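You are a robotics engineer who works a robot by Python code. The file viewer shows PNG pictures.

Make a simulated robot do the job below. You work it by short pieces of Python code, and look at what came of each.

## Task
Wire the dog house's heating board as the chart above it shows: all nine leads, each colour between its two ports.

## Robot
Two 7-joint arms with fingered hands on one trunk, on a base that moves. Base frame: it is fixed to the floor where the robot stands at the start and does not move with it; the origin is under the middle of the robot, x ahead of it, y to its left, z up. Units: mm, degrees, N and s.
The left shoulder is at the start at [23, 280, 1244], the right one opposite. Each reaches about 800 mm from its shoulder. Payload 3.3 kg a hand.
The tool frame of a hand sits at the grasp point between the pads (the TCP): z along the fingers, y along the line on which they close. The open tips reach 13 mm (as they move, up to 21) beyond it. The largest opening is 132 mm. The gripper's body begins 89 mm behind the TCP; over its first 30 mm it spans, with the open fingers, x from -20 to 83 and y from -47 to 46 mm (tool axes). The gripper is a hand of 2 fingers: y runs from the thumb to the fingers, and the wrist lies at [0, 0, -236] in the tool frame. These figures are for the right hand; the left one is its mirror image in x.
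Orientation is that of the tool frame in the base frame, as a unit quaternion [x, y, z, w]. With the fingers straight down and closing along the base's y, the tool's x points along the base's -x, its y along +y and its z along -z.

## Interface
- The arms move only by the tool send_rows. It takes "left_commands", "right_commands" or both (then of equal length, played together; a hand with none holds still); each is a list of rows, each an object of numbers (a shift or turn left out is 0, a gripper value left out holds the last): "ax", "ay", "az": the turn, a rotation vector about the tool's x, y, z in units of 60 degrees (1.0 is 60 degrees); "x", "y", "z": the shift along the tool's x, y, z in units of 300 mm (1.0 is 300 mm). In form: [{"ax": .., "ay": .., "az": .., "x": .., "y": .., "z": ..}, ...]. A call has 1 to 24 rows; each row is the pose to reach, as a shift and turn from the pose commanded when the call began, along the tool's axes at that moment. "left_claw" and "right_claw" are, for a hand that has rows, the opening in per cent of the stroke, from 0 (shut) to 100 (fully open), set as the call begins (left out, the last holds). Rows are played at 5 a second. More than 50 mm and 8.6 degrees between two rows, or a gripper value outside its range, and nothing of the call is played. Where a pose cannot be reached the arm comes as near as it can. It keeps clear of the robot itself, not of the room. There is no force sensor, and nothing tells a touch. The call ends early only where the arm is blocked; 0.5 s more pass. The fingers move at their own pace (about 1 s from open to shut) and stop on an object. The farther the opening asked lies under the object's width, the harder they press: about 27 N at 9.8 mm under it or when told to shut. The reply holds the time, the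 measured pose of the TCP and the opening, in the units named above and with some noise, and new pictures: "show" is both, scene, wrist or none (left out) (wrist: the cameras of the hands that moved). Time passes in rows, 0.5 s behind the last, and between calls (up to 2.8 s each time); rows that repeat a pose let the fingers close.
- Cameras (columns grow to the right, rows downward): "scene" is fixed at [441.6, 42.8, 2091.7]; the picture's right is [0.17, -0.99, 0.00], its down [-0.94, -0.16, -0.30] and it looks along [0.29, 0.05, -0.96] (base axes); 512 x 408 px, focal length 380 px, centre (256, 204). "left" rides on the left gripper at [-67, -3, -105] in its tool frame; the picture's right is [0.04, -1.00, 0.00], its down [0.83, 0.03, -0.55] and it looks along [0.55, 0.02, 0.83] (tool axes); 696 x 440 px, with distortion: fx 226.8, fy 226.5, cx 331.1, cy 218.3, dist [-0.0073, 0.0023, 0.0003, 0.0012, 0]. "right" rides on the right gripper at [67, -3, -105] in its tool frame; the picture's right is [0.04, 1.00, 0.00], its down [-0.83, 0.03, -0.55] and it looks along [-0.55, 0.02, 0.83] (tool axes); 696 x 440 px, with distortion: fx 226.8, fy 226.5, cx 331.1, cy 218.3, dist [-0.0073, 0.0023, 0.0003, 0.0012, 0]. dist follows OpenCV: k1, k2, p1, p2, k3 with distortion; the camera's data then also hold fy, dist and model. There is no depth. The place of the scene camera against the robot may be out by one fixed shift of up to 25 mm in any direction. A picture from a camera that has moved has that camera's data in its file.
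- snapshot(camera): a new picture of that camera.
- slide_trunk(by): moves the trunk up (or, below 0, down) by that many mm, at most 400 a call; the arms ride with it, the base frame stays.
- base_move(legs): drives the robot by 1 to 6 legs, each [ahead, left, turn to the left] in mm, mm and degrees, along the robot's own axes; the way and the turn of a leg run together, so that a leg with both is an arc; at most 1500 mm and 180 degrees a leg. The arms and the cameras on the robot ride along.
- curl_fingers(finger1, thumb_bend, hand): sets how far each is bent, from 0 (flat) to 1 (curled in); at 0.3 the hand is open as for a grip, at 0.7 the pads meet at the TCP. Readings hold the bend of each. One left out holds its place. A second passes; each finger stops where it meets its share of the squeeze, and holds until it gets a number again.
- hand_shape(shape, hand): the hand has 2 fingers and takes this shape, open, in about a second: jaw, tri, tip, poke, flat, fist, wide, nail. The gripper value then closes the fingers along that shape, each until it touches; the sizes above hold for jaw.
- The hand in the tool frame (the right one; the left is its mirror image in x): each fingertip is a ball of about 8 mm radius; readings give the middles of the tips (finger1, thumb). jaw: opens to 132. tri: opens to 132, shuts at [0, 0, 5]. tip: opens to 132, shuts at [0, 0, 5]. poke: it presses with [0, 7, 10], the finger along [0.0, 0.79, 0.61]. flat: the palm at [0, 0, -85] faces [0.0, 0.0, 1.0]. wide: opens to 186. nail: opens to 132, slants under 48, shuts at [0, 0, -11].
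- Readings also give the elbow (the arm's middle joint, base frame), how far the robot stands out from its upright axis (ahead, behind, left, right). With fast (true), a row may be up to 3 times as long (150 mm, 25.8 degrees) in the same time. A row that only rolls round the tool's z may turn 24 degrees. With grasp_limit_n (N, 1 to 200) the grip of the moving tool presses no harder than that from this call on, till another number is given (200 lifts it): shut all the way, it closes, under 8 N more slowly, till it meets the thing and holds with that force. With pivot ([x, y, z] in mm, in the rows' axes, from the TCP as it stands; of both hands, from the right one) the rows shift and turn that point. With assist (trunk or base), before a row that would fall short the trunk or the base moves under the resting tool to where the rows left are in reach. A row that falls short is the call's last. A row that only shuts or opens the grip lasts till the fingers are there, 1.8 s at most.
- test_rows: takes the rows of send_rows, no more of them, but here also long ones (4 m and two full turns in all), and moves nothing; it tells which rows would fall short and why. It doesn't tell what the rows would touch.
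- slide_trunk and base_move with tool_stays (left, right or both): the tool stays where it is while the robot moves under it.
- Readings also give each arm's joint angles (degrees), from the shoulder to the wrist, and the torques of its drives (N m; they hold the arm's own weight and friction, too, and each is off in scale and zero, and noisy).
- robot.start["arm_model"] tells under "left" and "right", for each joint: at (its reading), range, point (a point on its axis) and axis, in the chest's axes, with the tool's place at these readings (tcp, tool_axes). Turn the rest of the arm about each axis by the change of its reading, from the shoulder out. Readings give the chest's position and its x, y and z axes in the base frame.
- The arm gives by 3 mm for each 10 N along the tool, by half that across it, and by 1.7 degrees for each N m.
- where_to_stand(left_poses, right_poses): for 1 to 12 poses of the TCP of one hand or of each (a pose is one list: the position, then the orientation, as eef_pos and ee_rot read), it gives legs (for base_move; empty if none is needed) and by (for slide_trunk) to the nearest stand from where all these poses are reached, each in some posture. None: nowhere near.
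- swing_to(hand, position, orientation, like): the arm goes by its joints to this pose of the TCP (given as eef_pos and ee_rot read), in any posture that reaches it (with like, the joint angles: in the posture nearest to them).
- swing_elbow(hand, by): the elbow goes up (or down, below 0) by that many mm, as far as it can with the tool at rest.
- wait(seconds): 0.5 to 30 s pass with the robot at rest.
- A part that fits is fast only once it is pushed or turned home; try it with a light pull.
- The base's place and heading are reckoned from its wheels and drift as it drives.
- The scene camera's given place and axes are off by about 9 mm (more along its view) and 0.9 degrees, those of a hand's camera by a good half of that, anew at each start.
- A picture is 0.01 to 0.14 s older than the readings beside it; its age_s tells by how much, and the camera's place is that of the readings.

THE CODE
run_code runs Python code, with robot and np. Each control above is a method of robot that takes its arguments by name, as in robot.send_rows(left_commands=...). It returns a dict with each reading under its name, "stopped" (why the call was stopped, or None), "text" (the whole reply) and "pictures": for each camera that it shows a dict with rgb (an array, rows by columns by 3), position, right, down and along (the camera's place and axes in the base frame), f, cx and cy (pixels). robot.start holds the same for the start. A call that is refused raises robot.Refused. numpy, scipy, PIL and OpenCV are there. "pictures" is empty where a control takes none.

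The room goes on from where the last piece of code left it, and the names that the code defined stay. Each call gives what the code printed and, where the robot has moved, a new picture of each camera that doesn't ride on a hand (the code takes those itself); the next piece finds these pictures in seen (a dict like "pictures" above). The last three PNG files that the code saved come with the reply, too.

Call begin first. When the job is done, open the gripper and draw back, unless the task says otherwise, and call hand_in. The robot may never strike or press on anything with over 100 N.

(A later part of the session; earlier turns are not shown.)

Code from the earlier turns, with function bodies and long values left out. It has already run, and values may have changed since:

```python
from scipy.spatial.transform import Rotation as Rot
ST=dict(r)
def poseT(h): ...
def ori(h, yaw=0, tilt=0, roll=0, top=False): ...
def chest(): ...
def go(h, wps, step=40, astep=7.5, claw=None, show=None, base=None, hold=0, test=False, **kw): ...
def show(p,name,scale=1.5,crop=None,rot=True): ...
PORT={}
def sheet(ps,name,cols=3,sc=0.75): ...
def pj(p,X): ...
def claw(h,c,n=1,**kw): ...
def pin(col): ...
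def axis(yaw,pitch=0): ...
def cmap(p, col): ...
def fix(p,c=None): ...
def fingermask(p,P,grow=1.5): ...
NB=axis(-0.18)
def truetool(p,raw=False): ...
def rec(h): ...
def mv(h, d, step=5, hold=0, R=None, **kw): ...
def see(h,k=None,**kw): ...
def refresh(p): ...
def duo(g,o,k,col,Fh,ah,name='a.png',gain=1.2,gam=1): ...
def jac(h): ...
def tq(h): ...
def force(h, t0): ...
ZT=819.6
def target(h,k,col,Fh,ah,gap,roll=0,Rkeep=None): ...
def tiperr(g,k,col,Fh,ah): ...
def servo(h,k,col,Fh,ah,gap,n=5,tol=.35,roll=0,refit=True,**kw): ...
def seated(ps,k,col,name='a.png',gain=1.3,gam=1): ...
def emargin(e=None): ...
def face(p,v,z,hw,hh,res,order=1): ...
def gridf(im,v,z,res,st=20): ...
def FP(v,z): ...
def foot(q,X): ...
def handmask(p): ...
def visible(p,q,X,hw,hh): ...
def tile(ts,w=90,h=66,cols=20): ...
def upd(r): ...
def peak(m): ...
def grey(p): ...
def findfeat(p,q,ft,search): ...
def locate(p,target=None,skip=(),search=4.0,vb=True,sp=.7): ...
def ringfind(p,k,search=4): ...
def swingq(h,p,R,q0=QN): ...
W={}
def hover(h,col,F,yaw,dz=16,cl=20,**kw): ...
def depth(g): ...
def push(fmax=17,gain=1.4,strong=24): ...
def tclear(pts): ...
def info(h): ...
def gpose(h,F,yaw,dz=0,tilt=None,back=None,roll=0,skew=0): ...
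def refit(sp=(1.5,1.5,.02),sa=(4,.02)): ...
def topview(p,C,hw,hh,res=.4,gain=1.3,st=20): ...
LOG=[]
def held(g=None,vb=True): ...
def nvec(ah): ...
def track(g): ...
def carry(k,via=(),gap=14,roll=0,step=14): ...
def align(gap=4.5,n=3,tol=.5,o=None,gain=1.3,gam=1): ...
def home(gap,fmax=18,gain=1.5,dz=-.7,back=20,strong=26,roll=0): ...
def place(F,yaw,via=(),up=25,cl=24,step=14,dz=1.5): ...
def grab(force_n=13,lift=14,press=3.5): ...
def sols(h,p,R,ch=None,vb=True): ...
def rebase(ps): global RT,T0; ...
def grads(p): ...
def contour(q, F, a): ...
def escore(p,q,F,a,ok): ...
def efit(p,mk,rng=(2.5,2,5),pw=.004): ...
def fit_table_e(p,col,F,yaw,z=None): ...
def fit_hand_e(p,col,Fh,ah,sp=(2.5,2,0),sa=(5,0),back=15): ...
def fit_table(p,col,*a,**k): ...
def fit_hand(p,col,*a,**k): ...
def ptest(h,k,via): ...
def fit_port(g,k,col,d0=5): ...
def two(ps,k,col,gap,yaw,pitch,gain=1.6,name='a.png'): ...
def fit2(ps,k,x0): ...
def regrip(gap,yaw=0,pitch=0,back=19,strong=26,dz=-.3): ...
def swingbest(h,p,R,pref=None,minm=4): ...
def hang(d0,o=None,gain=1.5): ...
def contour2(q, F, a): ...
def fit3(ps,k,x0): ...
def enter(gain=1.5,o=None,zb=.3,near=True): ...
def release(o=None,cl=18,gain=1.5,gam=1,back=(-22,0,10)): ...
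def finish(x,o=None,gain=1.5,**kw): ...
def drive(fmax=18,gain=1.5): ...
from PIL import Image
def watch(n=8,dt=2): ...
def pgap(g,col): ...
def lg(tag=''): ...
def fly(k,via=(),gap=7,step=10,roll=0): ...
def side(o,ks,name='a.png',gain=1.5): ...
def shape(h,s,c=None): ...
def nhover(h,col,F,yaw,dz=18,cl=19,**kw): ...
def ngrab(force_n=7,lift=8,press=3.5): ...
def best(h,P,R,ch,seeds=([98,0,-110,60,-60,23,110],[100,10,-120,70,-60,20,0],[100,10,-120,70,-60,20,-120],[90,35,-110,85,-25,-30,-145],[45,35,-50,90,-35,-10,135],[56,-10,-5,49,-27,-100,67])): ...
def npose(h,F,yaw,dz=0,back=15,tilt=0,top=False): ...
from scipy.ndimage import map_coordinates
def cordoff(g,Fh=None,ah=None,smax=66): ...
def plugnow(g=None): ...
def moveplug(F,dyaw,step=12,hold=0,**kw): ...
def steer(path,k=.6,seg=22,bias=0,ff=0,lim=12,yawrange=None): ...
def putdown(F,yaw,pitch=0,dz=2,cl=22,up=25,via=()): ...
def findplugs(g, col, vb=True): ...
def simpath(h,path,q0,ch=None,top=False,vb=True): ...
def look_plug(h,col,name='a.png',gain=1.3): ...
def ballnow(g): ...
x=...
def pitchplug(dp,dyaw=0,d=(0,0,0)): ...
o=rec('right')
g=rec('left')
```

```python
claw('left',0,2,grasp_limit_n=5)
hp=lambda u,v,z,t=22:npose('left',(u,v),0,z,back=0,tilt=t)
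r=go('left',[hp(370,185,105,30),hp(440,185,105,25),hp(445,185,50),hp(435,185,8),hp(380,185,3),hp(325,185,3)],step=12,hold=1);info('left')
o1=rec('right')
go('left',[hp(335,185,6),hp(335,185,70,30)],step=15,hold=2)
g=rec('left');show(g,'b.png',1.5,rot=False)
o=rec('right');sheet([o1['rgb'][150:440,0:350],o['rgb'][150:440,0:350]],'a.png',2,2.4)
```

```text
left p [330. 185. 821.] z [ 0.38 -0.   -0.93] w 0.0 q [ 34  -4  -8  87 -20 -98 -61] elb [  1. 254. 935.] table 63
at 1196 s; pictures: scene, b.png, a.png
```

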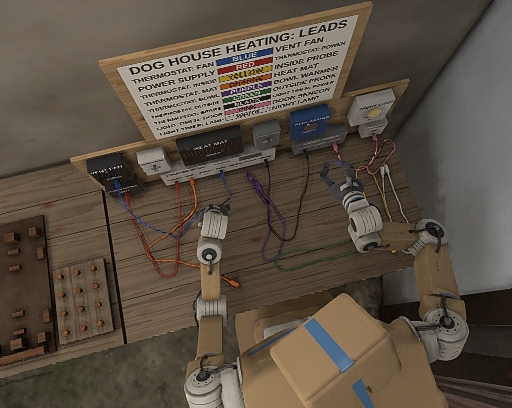

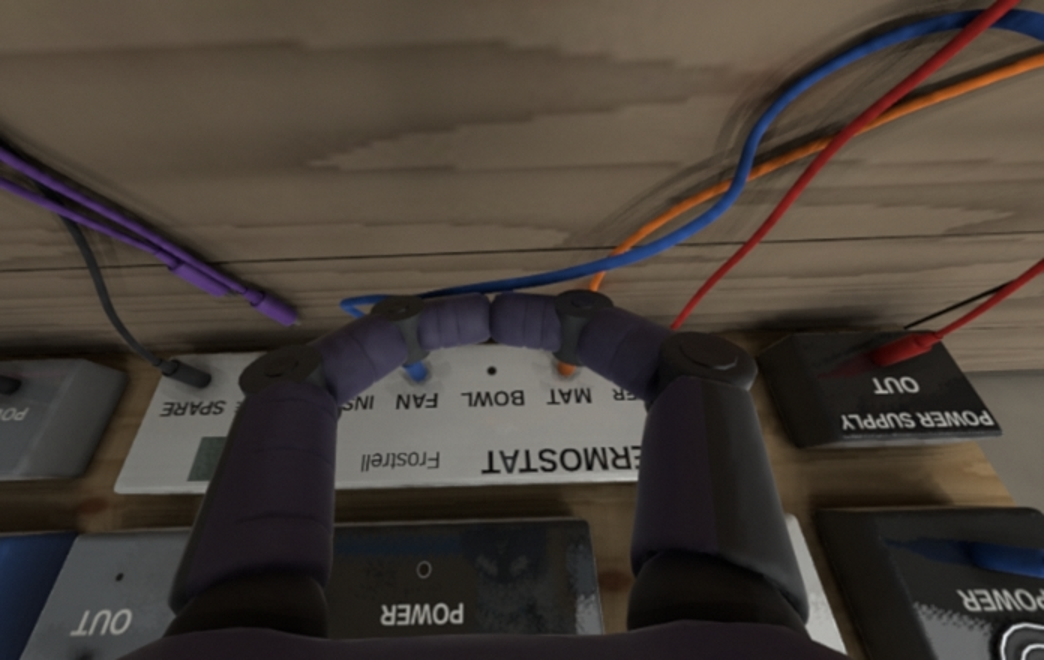

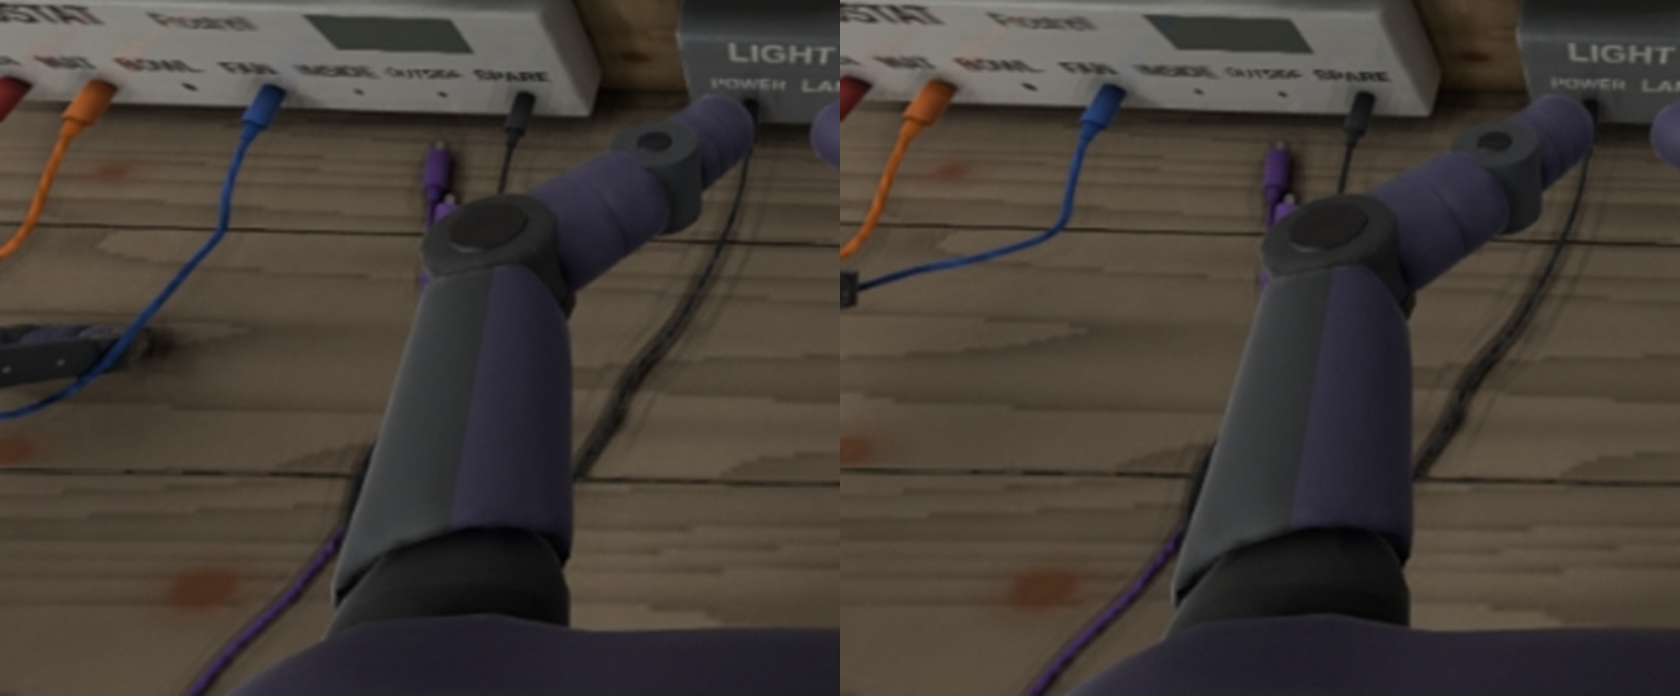

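```python
go('left',[hp(345,185,110,32),hp(310,200,130,35)],step=15,hold=2,claw=50);info('left')
g=rec('left');o=rec('right');show(g,'b.png',1.5,rot=False)
def cordtri(pa,pb,col,box):
    qa,qb=fix(pa),fix(pb);ma,mb=cmap(pa,col),cmap(pb,col);out=[]
    U,Zz=np.meshgrid(np.arange(box[0],box[1],2.),np.arange(ZT,box[4],2.),indexing='ij')
    for v in np.arange(box[2],box[3],20):
        X=np.c_[U.ravel(),np.full(U.size,v),Zz.ravel()];Pa,Pb=pj(qa,X),pj(qb,X)
        s=map_coordinates(ma,Pa.T[::-1],order=1)*map_coordinates(mb,Pb.T[::-1],order=1);i=s.argmax();print(X[i].round(0),round(s[i],2))
cordtri(g,o,'blue',(250,440,130,300,930))
show(o,'a.png',3,crop=(0,150,350,440),rot=False)
```

```text
left p [317. 201. 952.] z [ 0.58 -0.01 -0.82] w 65.8 q [  36   -4   -8  111  -13 -111  -68] elb [  9. 257. 943.] table 69 
[394. 130. 854.] 0.69
[416. 150. 840.] 0.66
[350. 170. 892.] 0.73
[356. 190. 882.] 0.0
[250. 210. 820.] 0.0
[250. 230. 820.] 0.0
[250. 250. 820.] 0.0
[250. 270. 820.] 0.0
[250. 290. 820.] 0.0
at 1198 s; pictures: scene, b.png, a.png
```

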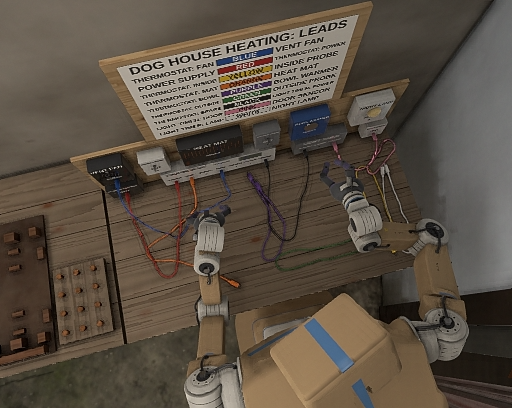

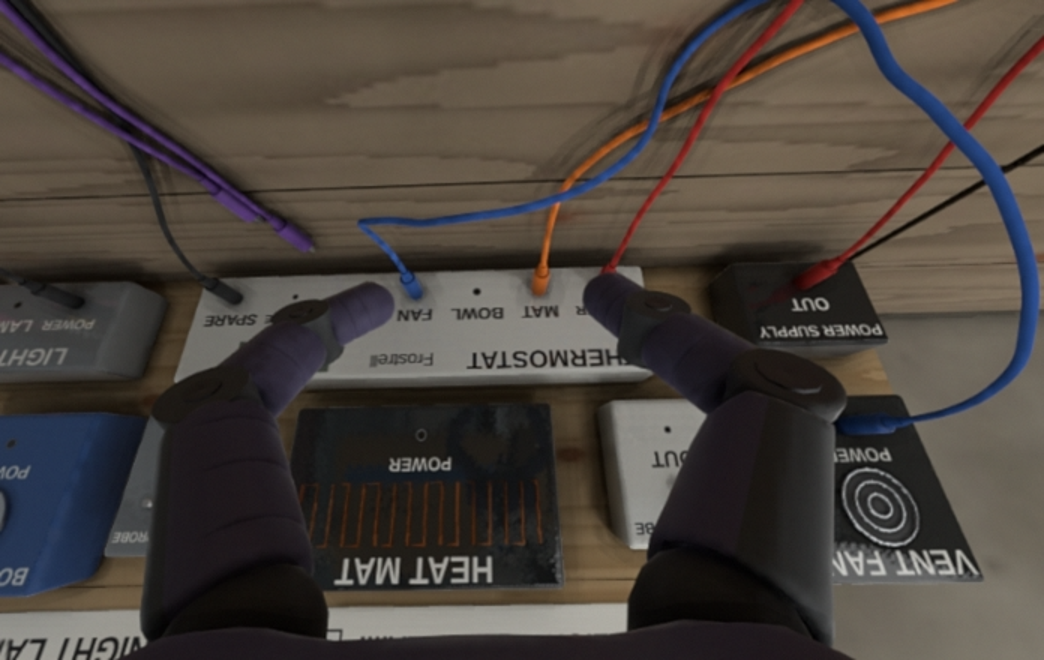

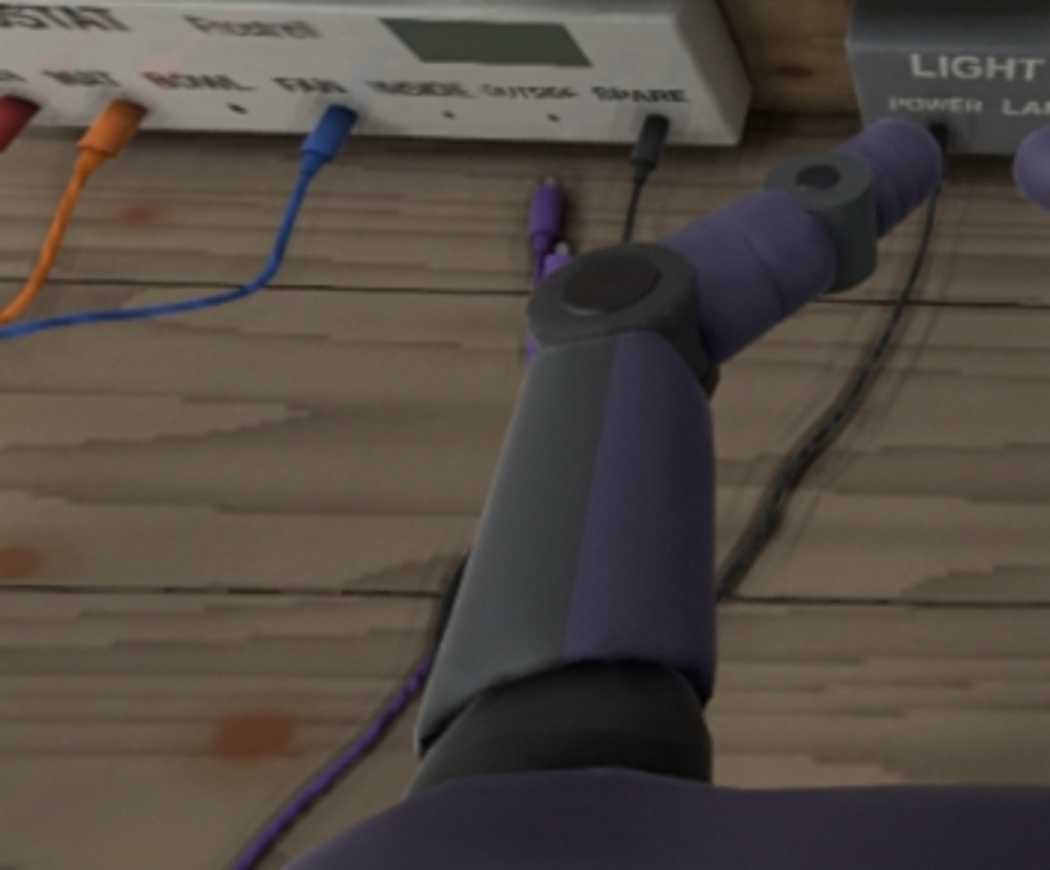

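```python
shape('left','jaw',15)
jp=lambda u,v,z,t=70:gpose('left',(u+18,v,826),0,z,tilt=t,back=18)
sols('left',*jp(410,185,5))
swingq('left',*jp(405,185,110),[85,15,-105,85,-40,-65,-130]);info('left')
t0=tq('left')
go('left',[jp(410,185,50),jp(405,185,4),jp(365,185,4)],step=10,hold=2);print(force('left',t0));info('left');o1=rec('right')
go('left',[jp(370,185,40),jp(375,190,110)],step=15,hold=2)
g=rec('left');o=rec('right');show(g,'b.png',1.5,rot=False)
sheet([o1['rgb'][150:440,0:350],o['rgb'][150:440,0:350]],'a.png',2,2.4)
```

```text
[  84.   20. -135.   85.    9.  -63. -145.] elb [ 101.  352. 1111.] margin 12 table 48 
   [  89.   15. -142.   85.   -0.  -64. -129.] elb [ 108.  331. 1131.] margin 5 table 48 
   [ 25.  12. -41.  83.  30. -37. 110.] elb [-44. 319. 912.] margin 35 table 30 
   [ 39.  23. -69.  83.  34. -45. 134.] elb [ -0. 367. 953.] margin 38 table 31 
   [ 19.   0. -23.  84.  23. -31.  93.] elb [-69. 268. 898.] margin 23 table 31 
plan [  96.   27. -122.  101.  -21.  -66. -132.] 0.1 [  96.  386. 1176.] 25
left p [400. 186. 940.] z [ 0.94  0.   -0.34] w 20.1 q [  98   27 -122  102  -24  -67 -129] elb [ 101.  389. 1177.] table 156 
left p [400. 186. 940.] z [ 0.94  0.   -0.34] w 20.1 q [  98   27 -122  102  -24  -67 -129] elb [ 101.  389. 1177.] table 156 
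[-0.37  1.8  -1.43]
left p [362. 185. 833.] z [ 0.94  0.01 -0.34] w 20.1 q [  91   15 -145   97    0  -74 -127] elb [ 108.  339. 1139.] table 49
at 1211 s; pictures: scene, b.png, a.png
```

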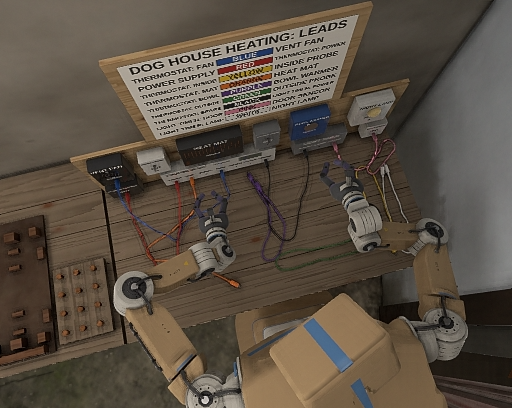

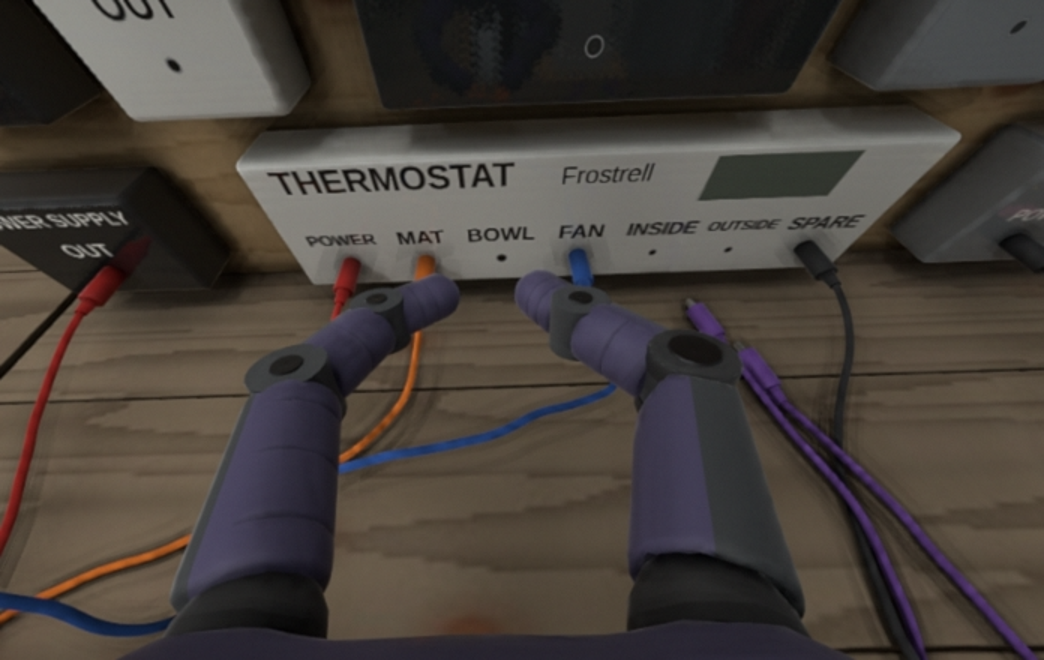

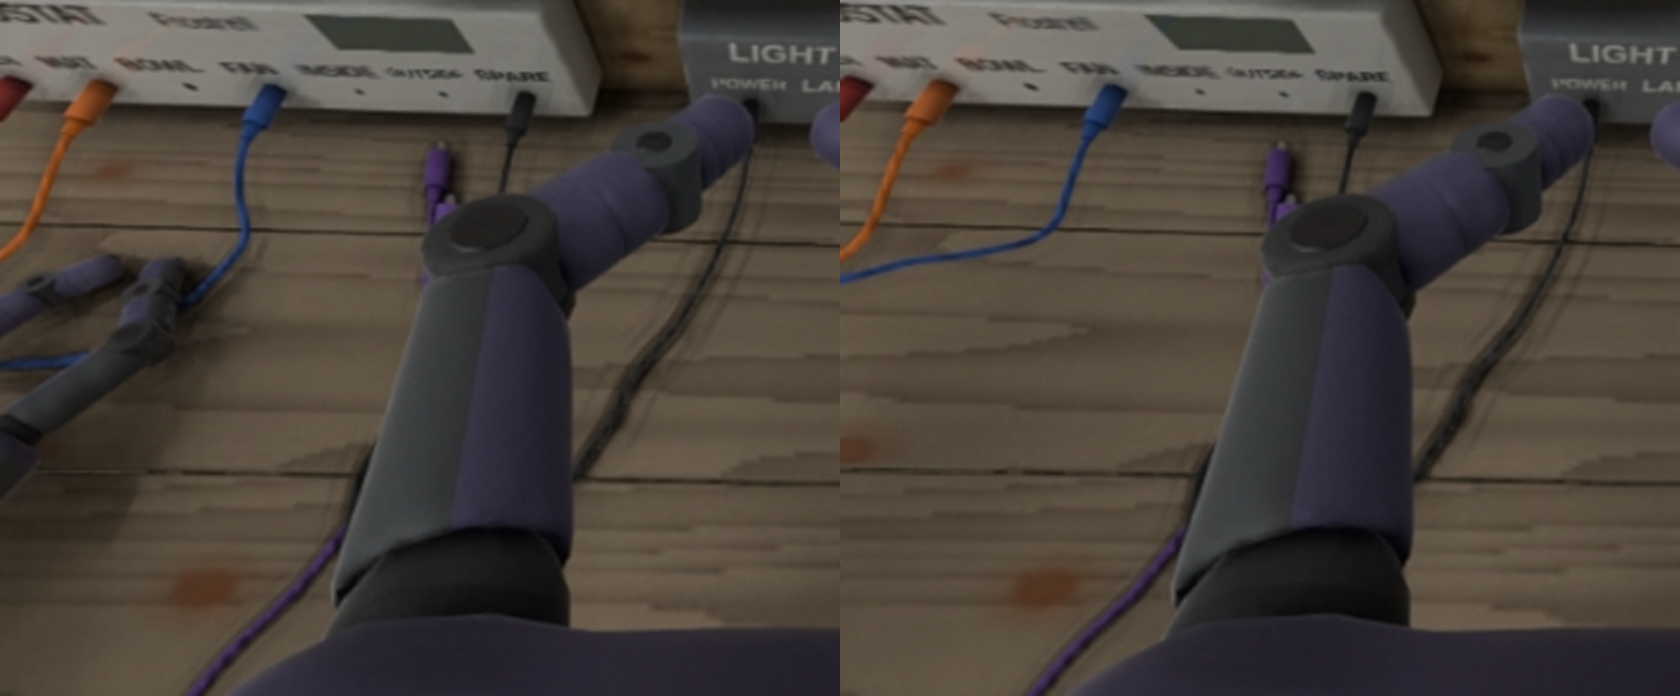

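```python
go('left',(np.array([300,190,1040]),ori('left',0,55,top=True)),step=30);info('left')
r=upd(robot.base_move(legs=[[-2,190,0]]));print(chest()[0]);info('left');info('right')
ps=[rec('left'),rec('right')];rebase(ps)
g=see('right');show(g,'a.png',2,rot=False);findplugs(g,'purple')
TILT=72
P,R=target('right','tbowl','red',np.array([5,0,21]),np.array([.31,0,.95]),0);print('tbowl');sols('right',P+NB*12,R)
print('pick');sols('right',*gpose('right',(440,55,826),25,0))
```

```text
left p [ 298.  190. 1039.] z [ 0.83  0.   -0.56] w 20.6 q [ 123   24 -110  127  -82  -36  -74] elb [  69.  369. 1301.] table 306 
[-197.37  198.48 1166.  ]
left p [ 304.  382. 1038.] z [ 0.82 -0.   -0.57] w 20.6 q [ 123   24 -110  127  -82  -35  -75] elb [  74.  563. 1300.] table 306 
right p [ 333.   -9. 1049.] z [ 0.9  -0.01 -0.44] w 12.7 q [ 61  27 -68 121  65 -96  95] elb [  40. -202. 1037.] table 159 wall 328
left loc [ 0.34 -0.7  -0.19] [ 0.01  0.01 -0.09] n 8 rms 0.09 []
right loc [-0.41 -1.27 -0.13] [ 0.04 -0.07 -0.16] n 18 rms 0.13 []
rebase 0.1787070844394572 [-0.44 -2.11  0.  ]
right loc [-0.04 -0.12 -0.14] [ 0.04  0.   -0.03] n 18 rms 0.13 []
purple [412.6  17.7 826.1] 4.5 res 0.40 393
purple [ 442.4 -483.   826.1] -42.8 res 0.30 66
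purple [432.9  32.8 826.1] 27.9 res 0.40 78
purple [ 451.9 -493.2  826.1] -45.2 res 0.32 160
tbowl
   [  73.  -18. -116.   32.   -9.  -47. -149.] elb [  62.   18. 1065.] margin 5 table 72 wall 556
   [ 57. -19. -80.  26.  25. -38. 153.] elb [  34.   29. 1020.] margin 4 table 70 wall 556
   [  75.  -21. -127.   30.  -18.  -44. -133.] elb [  60.   32. 1075.] margin 2 table 72 wall 569
pick
   [  78.   22. -134.   70.   29.  -26. -168.] elb [  71. -183. 1079.] margin 4 table 35 wall 359
   [ 29.  11. -24.  72. -15. -17. 111.] elb [ -39. -135.  921.] margin 34 table 35 wall 364
   [ 42.  24. -59.  72.   1. -15. 139.] elb [  -8. -191.  963.] margin 33 table 35 wall 321
at 1215 s; pictures: scene, a.png
```

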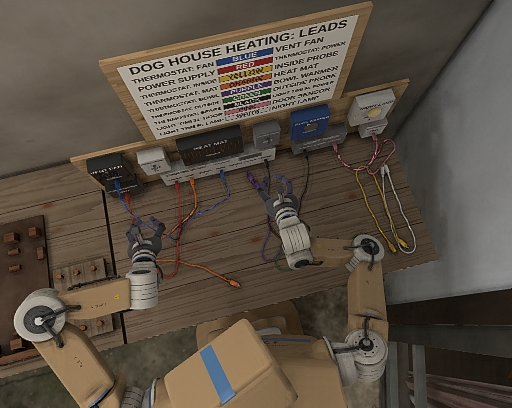

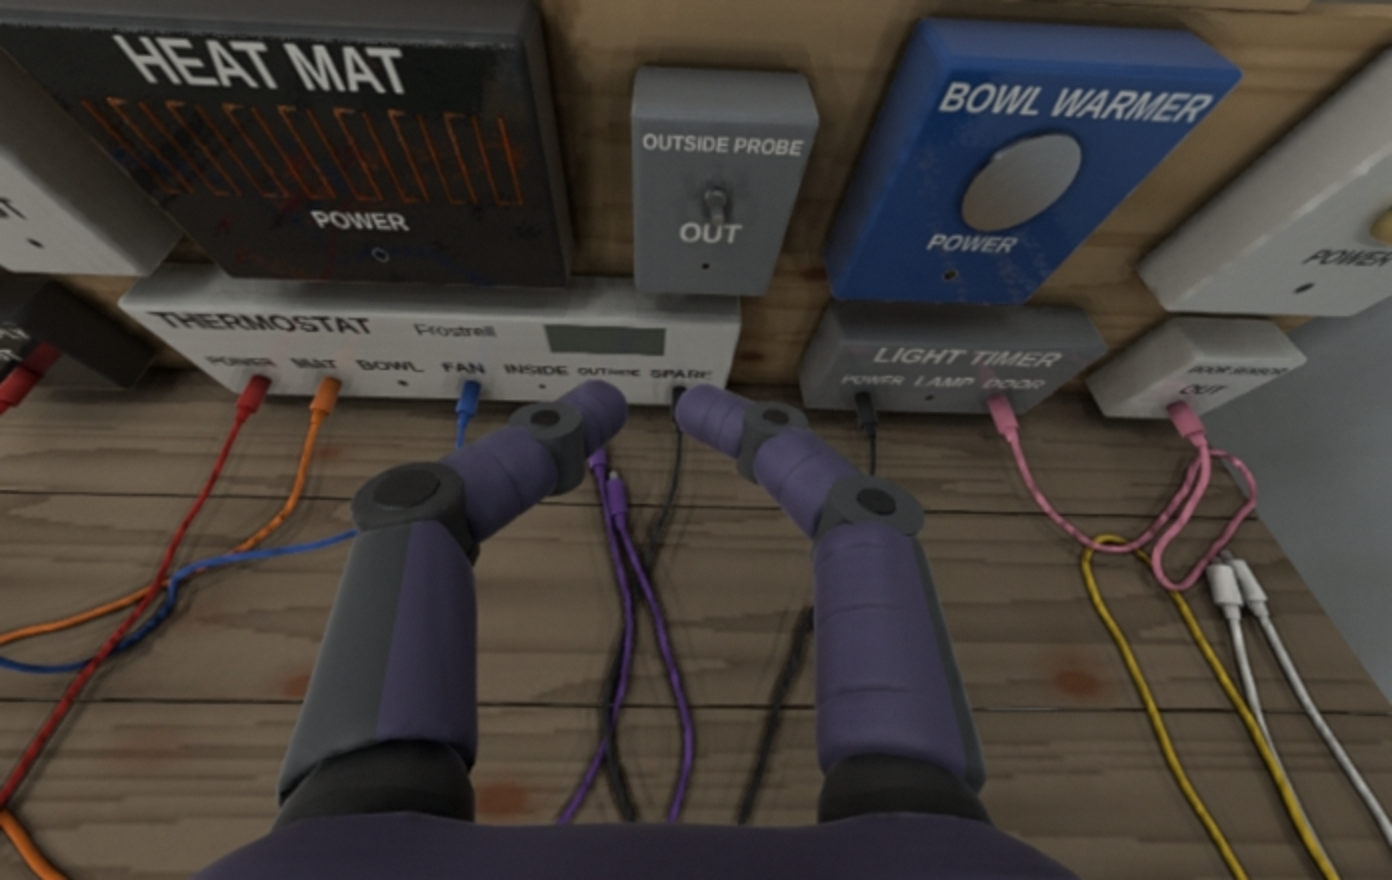

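```python
F,yaw=np.array([448,36,826.1]),12
claw('right',19,1,grasp_limit_n=13)
swingq('right',*gpose('right',F-[25,0,0],yaw,90),[45,20,-55,85,5,-45,139]);info('right')
go('right',gpose('right',F,yaw,45,back=18),step=15,hold=1)
g=see('right',vb=False);r_=findplugs(g,'purple');show(g,'b.png',1.5,rot=False)
Image.fromarray(topview(g,(420,25),60,50,.14,1.4,10).astype(np.uint8)).save('a.png')
```

```text
plan [ 35.  22. -46.  96.   7. -45. 127.] 0.0 [ -26. -183.  945.] 45
right p [399.  31. 921.] z [ 0.93  0.2  -0.31] w 24.7 q [ 34  22 -45  97   7 -45 127] elb [ -30. -184.  941.] table 68 wall 319
right p [399.  31. 921.] z [ 0.93  0.2  -0.31] w 24.7 q [ 34  22 -45  97   7 -45 127] elb [ -30. -184.  941.] table 68 wall 319
purple [413.4  22.1 826.1] 19.9 res 0.40 244
purple [455.   36.9 826.1] 13.6 res 0.10 125
at 1219 s; pictures: scene, b.png, a.png
```

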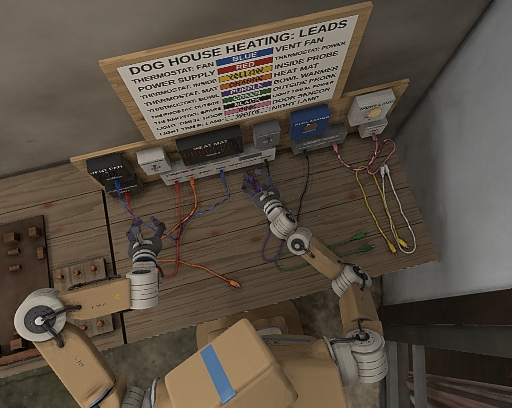

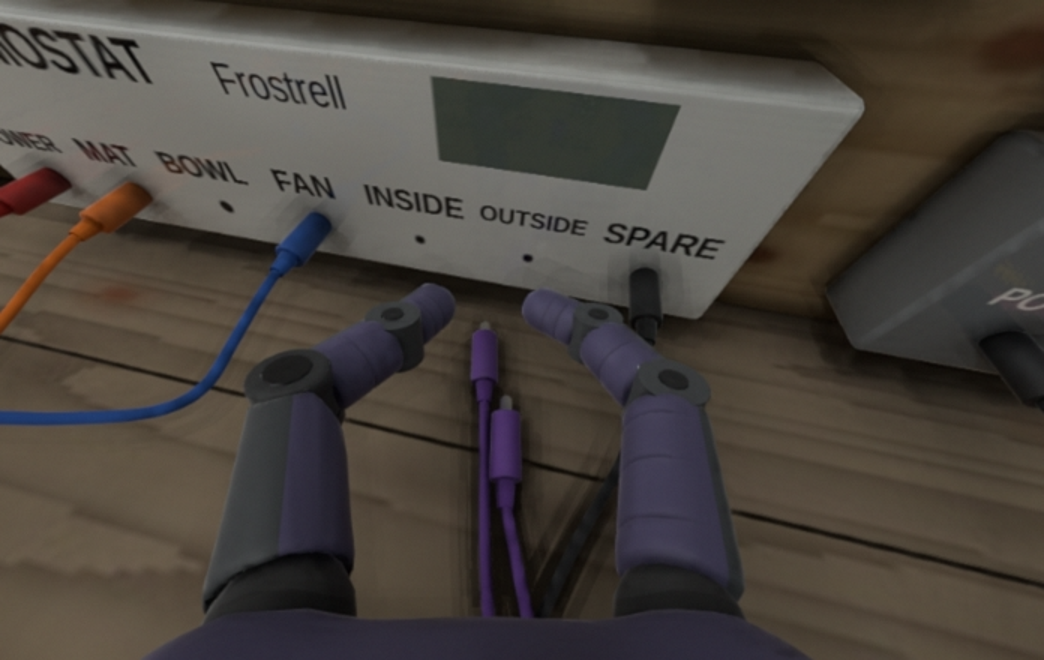

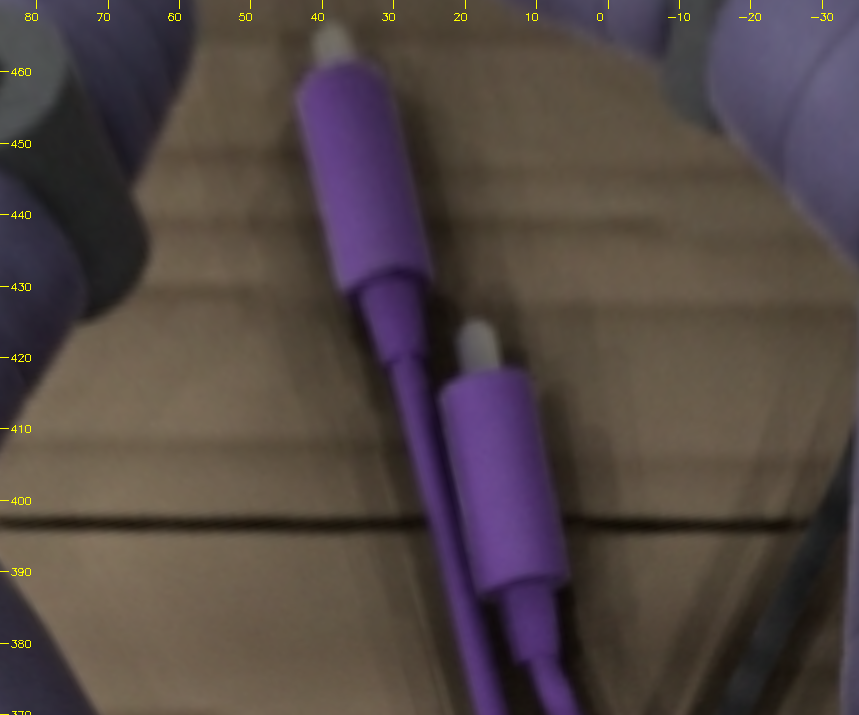

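```python
F,yaw=np.array([455,36.9,826.1]),13.6
hover('right','purple',F,yaw,cl=17,back=17)
via=[(np.array([420,45,880]),ori('right',15,TILT,top=True)),(np.array([415,120,915]),ori('right',25,TILT,top=True)),(np.array([425,185,905]),ori('right',22,TILT,top=True))]
ptest('right','tbowl',via)
grab(force_n=10,lift=8,press=5);g0=pgap(W['g'],'purple');print(g0)
```

```text
right p [434.  33. 843.] z [ 0.93  0.22 -0.3 ] w 22.0 q [ 36  17 -48  75   9 -26 126] elb [ -23. -156.  939.] table 45 wall 349
plug [455.14  36.59 826.1 ] 13.1 res 0.12 n 14
every row is in reach
plug [456.14  31.99 826.1 ] 13.0 res 0.11 n 12
touch 4 [ 2.27  1.08 -5.15] ball height 8.3 n 11 roll -0.2
held [ 2.5  -1.16 19.68] [ 0.31 -0.05  0.95] w 3.3 ball 8.64 res 0.11 [ 1.65 -1.01 -5.34]
  held t=1226 w=3.1 [-0.04  0.49 -1.52] [[-0.6, 11.9, 5.9], [0.4, -11.9, 6.1]]
14.72532844543457
at 1226 s; pictures: scene, a.png
```

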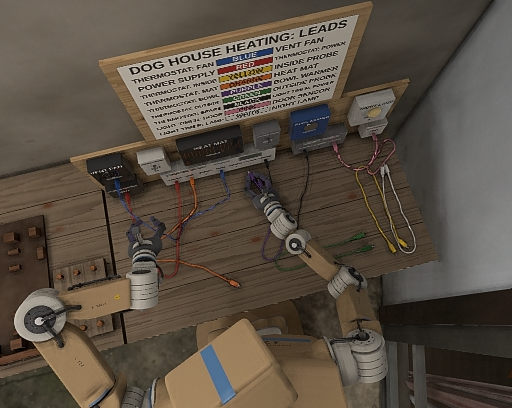

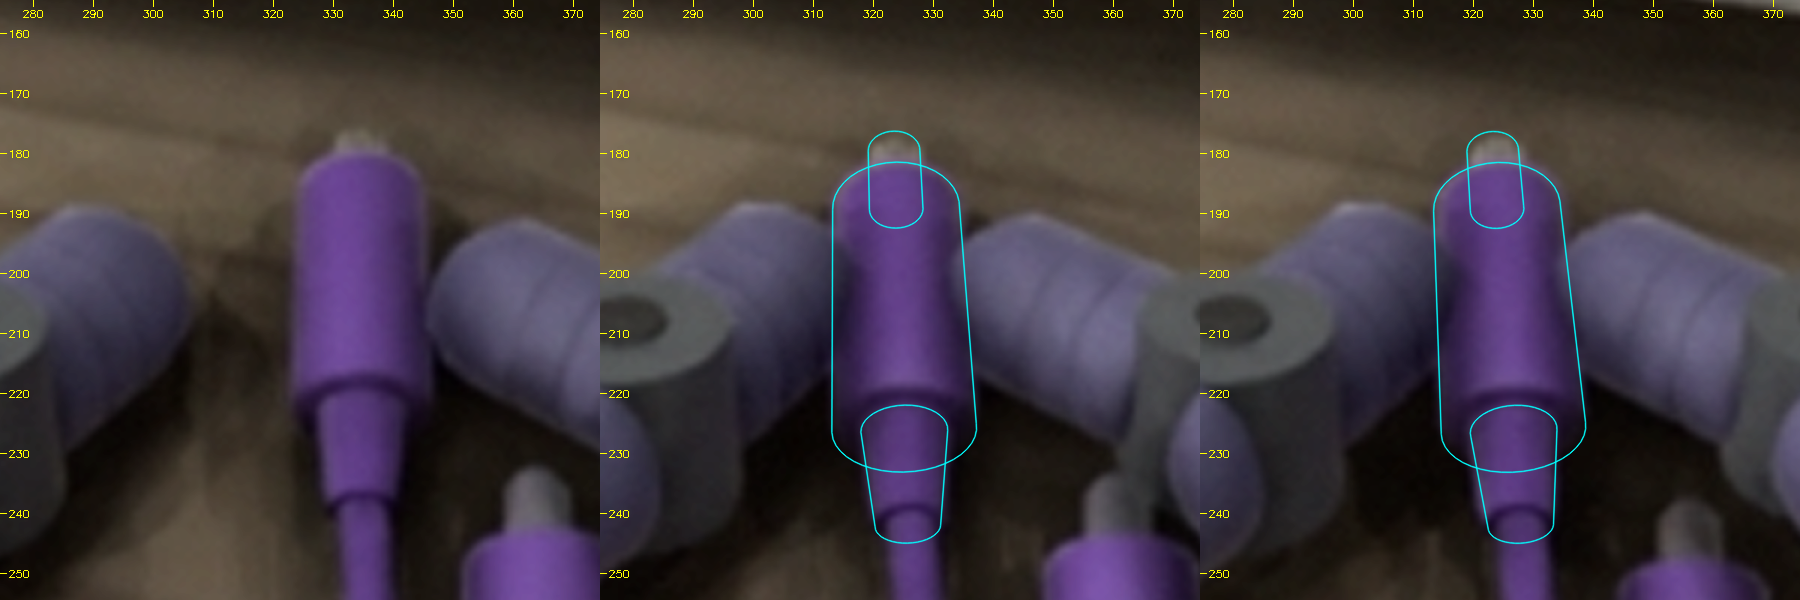

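```python
def pgap(g,col):
    y0=193 if g['h']=='right' else 183
    m=cmap(g,col)[y0:y0+24,305:347].astype(np.float32);ref=np.median(m[3:20,19:23])
    return float(np.sort(np.clip(m/ref,0,1).sum(1))[:4].mean())
def fgap(h):T=np.array(ST[h+'_fingertips']);return T[0,1]-T[1,1]-16
def track(g):
    F1,a1,x=held(g,False)
    if fgap(W['h'])<2.5 or abs(x[0])>2.5 or abs(x[1])>2.5 or abs(x[3])>8:
        print('GRIP CHANGED',x,fgap(W['h']));sheet(LOG[-8:],'a.png',4,1.25);raise RuntimeError('grip')
    W.update(Fh=F1,ah=a1,g=g);return x[[0,1,3]]
g0=pgap(W['g'],'purple')
for wp in via:
    r=go('right',wp,step=10,astep=4);g=see('right',vb=False);print(track(g),'gap %.1f/%.1f'%(pgap(g,'purple'),g0),'cord %.0f'%cordoff(g))
fly('tbowl');print(cordoff(W['g']))
align(gain=1.5,gap=6,n=1)
print(pgap(W['g'],'purple'),cordoff(W['g']))
x=enter(1.5,None);print(x)
```

```text
[ 0.6   0.18 -0.23] gap 17.1/16.7 cord -4
[-0.09  0.1   0.05] gap 17.0/16.7 cord -3
[-0.01 -0.01  0.12] gap 16.8/16.7 cord -8
SHORT: right hand out of reach, approached as far as the arm can: row 7 (row 7: the arm would meet the robot's body; short by 7.0 mm and 0.0 degrees)
right p [434. 185. 866.] z [ 0.95 -0.07 -0.31] w 2.8 q [ 61 -14 -96  42  21 -58 170] elb [  46.   -0. 1025.] table 73 wall 532
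Traceback (most recent call last):
  File "code181", line 15, in <module>
    fly('tbowl');print(cordoff(W['g']))
    ~~~^^^^^^^^^
  File "code110", line 6, in fly
    if r.get('stopped'):raise RuntimeError('short')
                        ^^^^^^^^^^^^^^^^^^^^^^^^^^^
RuntimeError: short
at 1235 s; pictures: scene
```

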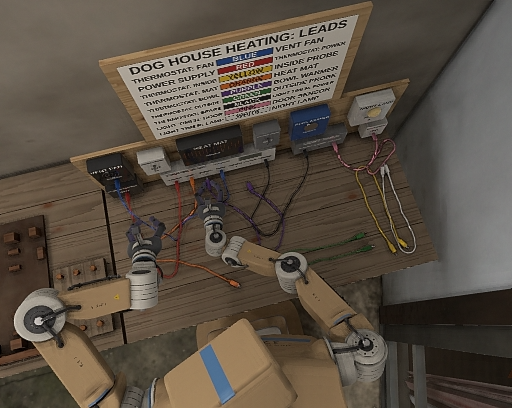

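```python
g=see('right',None,skip=['tbowl'],vb=False);print(track(g),pgap(g,'purple'),cordoff(g),tiperr(g,'tbowl','purple',W['Fh'],W['ah']))
p0,R0=poseT('right')
for dy in (0,4,7):
    t=go('right',(p0+NB*24,Rot.from_euler('z',dy,degrees=True).as_matrix()@R0),step=4,test=True)['text'];print(dy,t[:600])
show(g,'b.png',1.5,rot=False)
```

```text
[-0.28  0.03 -1.17] 16.100662231445312 -23.648457374390247 (array([-14.28,   1.9 ,  -1.9 ]), array([ 1.09, -0.25]))
0 right hand would fall short: row 1, 2, 3, 4, 5, 6, 7 (row 1: the arm would meet the robot's body; short by 3.0 mm and 0.0 degrees; the last pose is in reach with the trunk moved by -100.0 mm; with assist the robot looks for a place from which the rows are in reach)
right fingertips at the last pose, as now bent (base frame): [[891.0, 305.0, 866.0], [882.0, 327.0, 866.0]]
4 right hand would fall short: row 4, 5, 6, 7 (row 4: the arm would meet the robot's body; short by 4.0 mm and 1.0 degrees; another posture of the arm reaches the last pose; with assist the robot looks for a place from which the rows are in reach)
right fingertips at the last pose, as now bent (base frame): [[892.0, 305.0, 866.0], [881.0, 327.0, 866.0]]
7 every row is in reach
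right fingertips at the last pose, as now bent (base frame): [[892.0, 306.0, 866.0], [881.0, 327.0, 866.0]]
at 1235 s; pictures: scene, b.png
```

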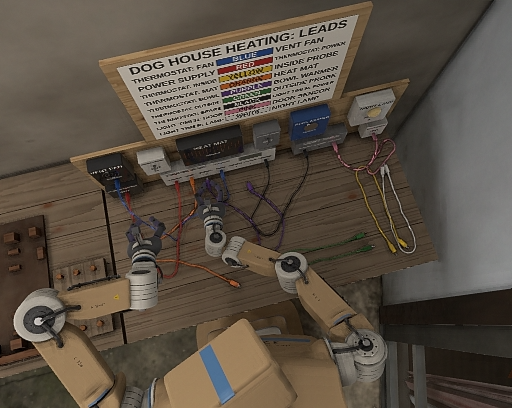

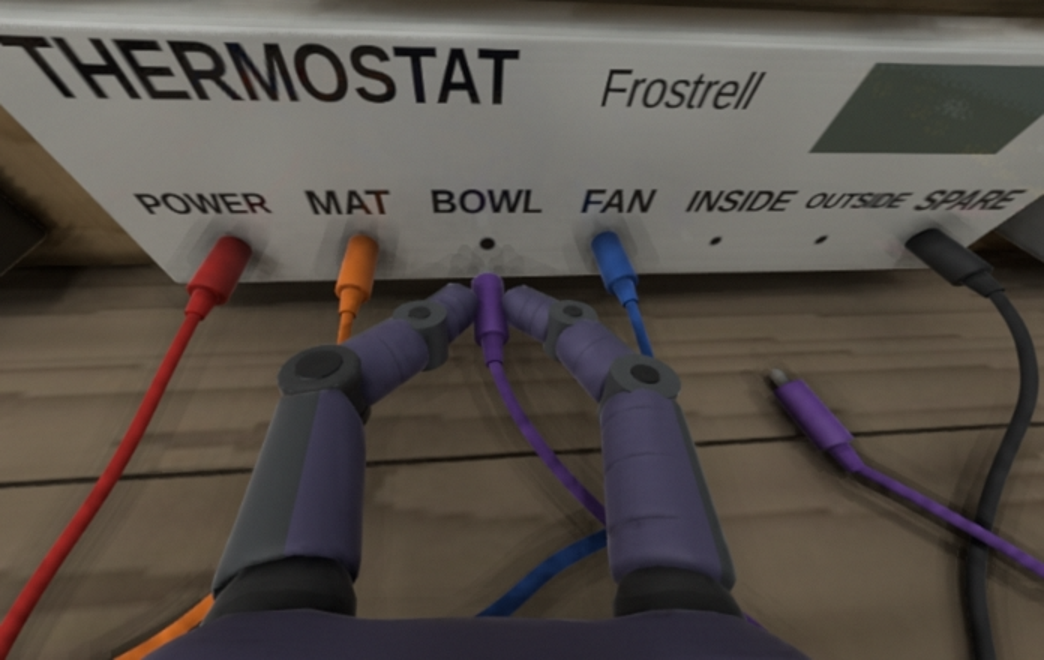

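```python
def aim(gap,yawb=0,n=2,tol=.6):
    h,col,k=W['h'],W['col'],W['k'];g=W['g']
    for i in range(n+1):
        e,a=tiperr(g,k,col,W['Fh'],W['ah']);print(' aim',e,a,g['n'])
        if (np.hypot(e[1],e[2])<tol and abs(e[0]+gap)<1.5 and abs(a[0]-yawb)<1.5) or i==n:break
        tp,tR=truetool(g);a0=tR@W['ah'];a1=axis(yawb-.18);w=np.cross(a0,a1);R=Rot.from_rotvec(w).as_matrix()@tR
        P=PORT[k]-NB*gap-a1*pin(col)[1]-R@W['Fh']
        if np.linalg.norm(P-tp)<2:P=tp+.7*(P-tp)
        r=go(h,(P,R),base=(tp,tR),step=4,astep=2.5,hold=1);g=see(h,None,skip=[k],vb=False);track(g)
aim(6,5.5)
print(go('right',(poseT('right')[0]+NB*16,poseT('right')[1]),step=4,test=True)['text'][:150]);info('right')
x=enter(1.5,None);print(x)
```

```text
aim [-14.28   1.9   -1.9 ] [ 1.09 -0.25] 25
 aim [-4.95 -0.09 -0.29] [4.67 0.21] 23
every row is in reach
right fingertips at the last pose, as now bent (base frame): [[894.0, 302.0, 867.0], [883.0, 323.0, 868.0]]
right p [444. 182. 868.] z [ 0.95 -0.01 -0.3 ] w 2.8 q [ 60 -11 -94  44  22 -52 165] elb [  50.  -14. 1022.] table 73 wall 520
 near [-2.76 -1.6   0.92]
 near [-1.37  0.25 -0.05]
 f [ 3.42  0.75 -0.27] hand [1.21 0.28 0.33] plug [0.28 0.69 0.61] slip -0.9 yaw -0.6 lost 1.3
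 f [ 3.82  0.62 -0.11] hand [2.78 0.43 0.42] plug [1.46 0.9  0.7 ] slip -1.3 yaw -0.4 lost 2.4
 f [ 5.88  0.96 -0.14] hand [4.01 0.58 0.18] plug [2.16 0.81 0.46] slip -1.8 yaw -0.6 lost 3.9
 f [10.45  0.52 -1.43] hand [ 5.44  0.59 -0.15] plug [3.4  0.67 0.13] slip -2.0 yaw -0.5 lost 4.8
hang gap,yaw,pitch [ 6.03  4.72  0.4  -0.01 -0.  ] -2.22
[ 6.03  4.72  0.4  -0.01 -0.  ]
at 1245 s; pictures: scene, c.png, b.png
```

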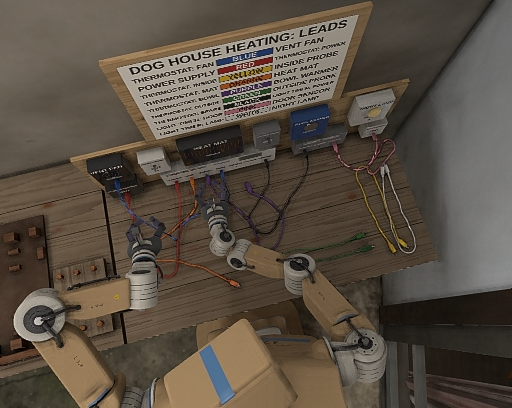

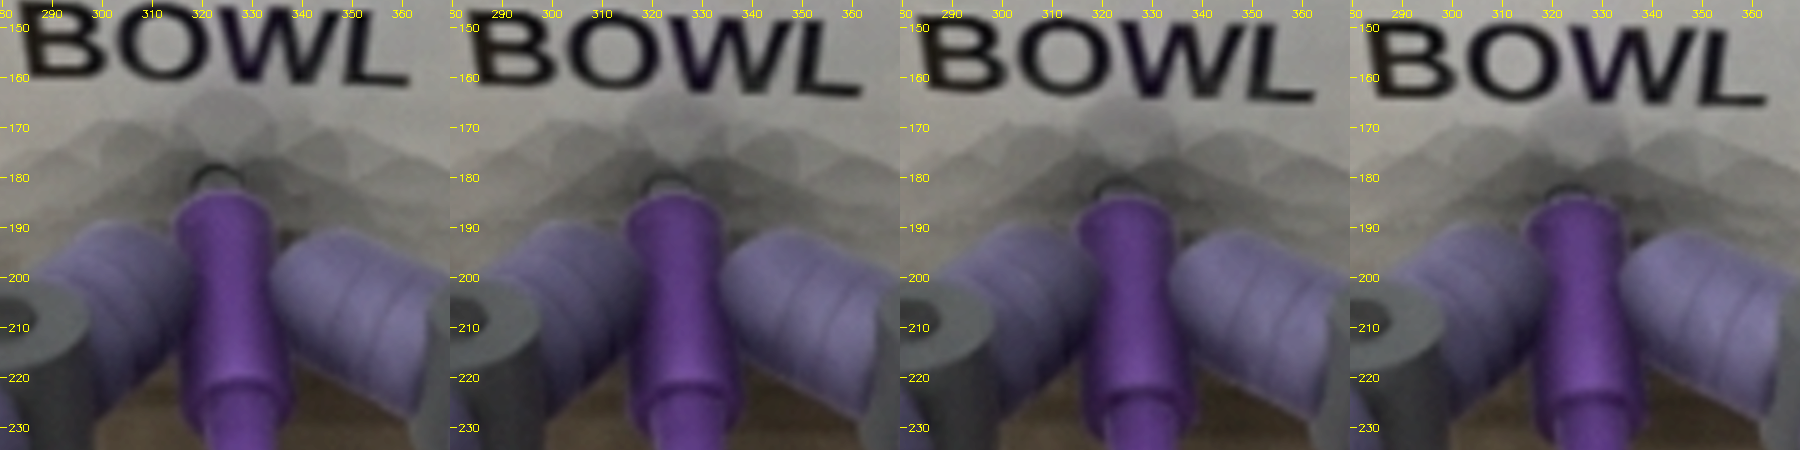

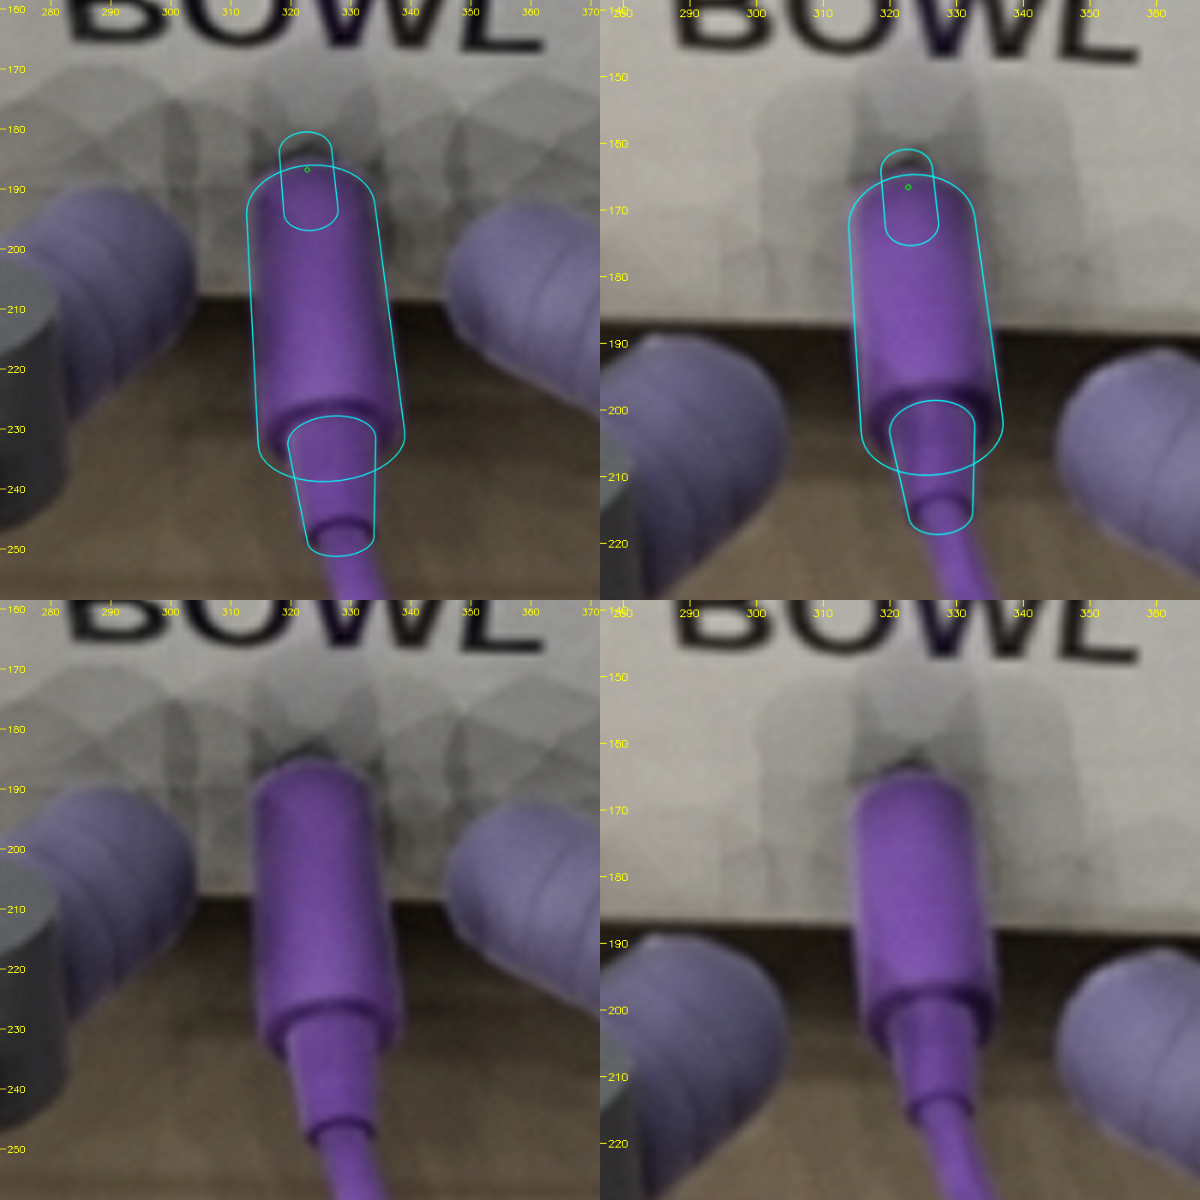

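```python
R_=ori('right',0,TILT,top=True);P_=PORT['tbowl']-20*NB-4.8*R_[:,2]
t=go('right',[(P_-6*NB,ori('right',4.7,TILT,top=True)),(P_-6*NB,R_),(P_+12*NB,R_)],step=4,test=True)['text'];print(t[:300])
if t.startswith('every'):
    ok=finish(x,None,1.5,back=20);print(ok);info('right')
```

```text
right hand would fall short: row 10, 11 (row 10: the arm would meet the robot's body; short by 4.0 mm and 0.0 degrees; the last pose is in reach with the trunk moved by -100.0 mm; with assist the robot looks for a place from which the rows are in reach)
right fingertips at the last pose, as now bent
at 1245 s; pictures: scene
```

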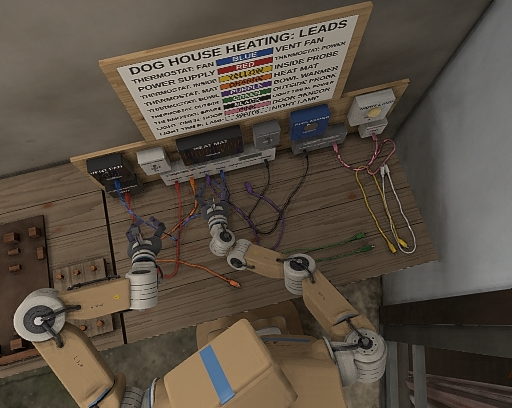

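```python
for t_,y_ in [(72,2),(72,3.5),(76,0),(76,2),(66,2)]:
    R_=ori('right',y_,t_,top=True);P_=PORT['tbowl']-20*NB-4.8*R_[:,2]
    t=go('right',[(P_-6*NB,ori('right',4.7,t_,top=True)),(P_-6*NB,R_),(P_+12*NB,R_)],step=4,test=True)['text'];print(t_,y_,t[:120].replace('\n',' '))
```

```text
72 2 every row is in reach right fingertips at the last pose, as now bent (base frame): [[902.0, 301.0, 864.0], [885.0, 336.0
72 3.5 every row is in reach right fingertips at the last pose, as now bent (base frame): [[903.0, 301.0, 864.0], [885.0, 336.0
76 0 right hand would fall short: row 7, 8, 9, 10, 11 (row 7: the arm would meet the robot's body; short by 3.0 mm and 2.0 de
76 2 right hand would fall short: row 10, 11 (row 10: the arm would meet the robot's body; short by 4.0 mm and 0.0 degrees; t
66 2 every row is in reach right fingertips at the last pose, as now bent (base frame): [[903.0, 301.0, 864.0], [885.0, 336.0
at 1245 s; pictures: scene
```

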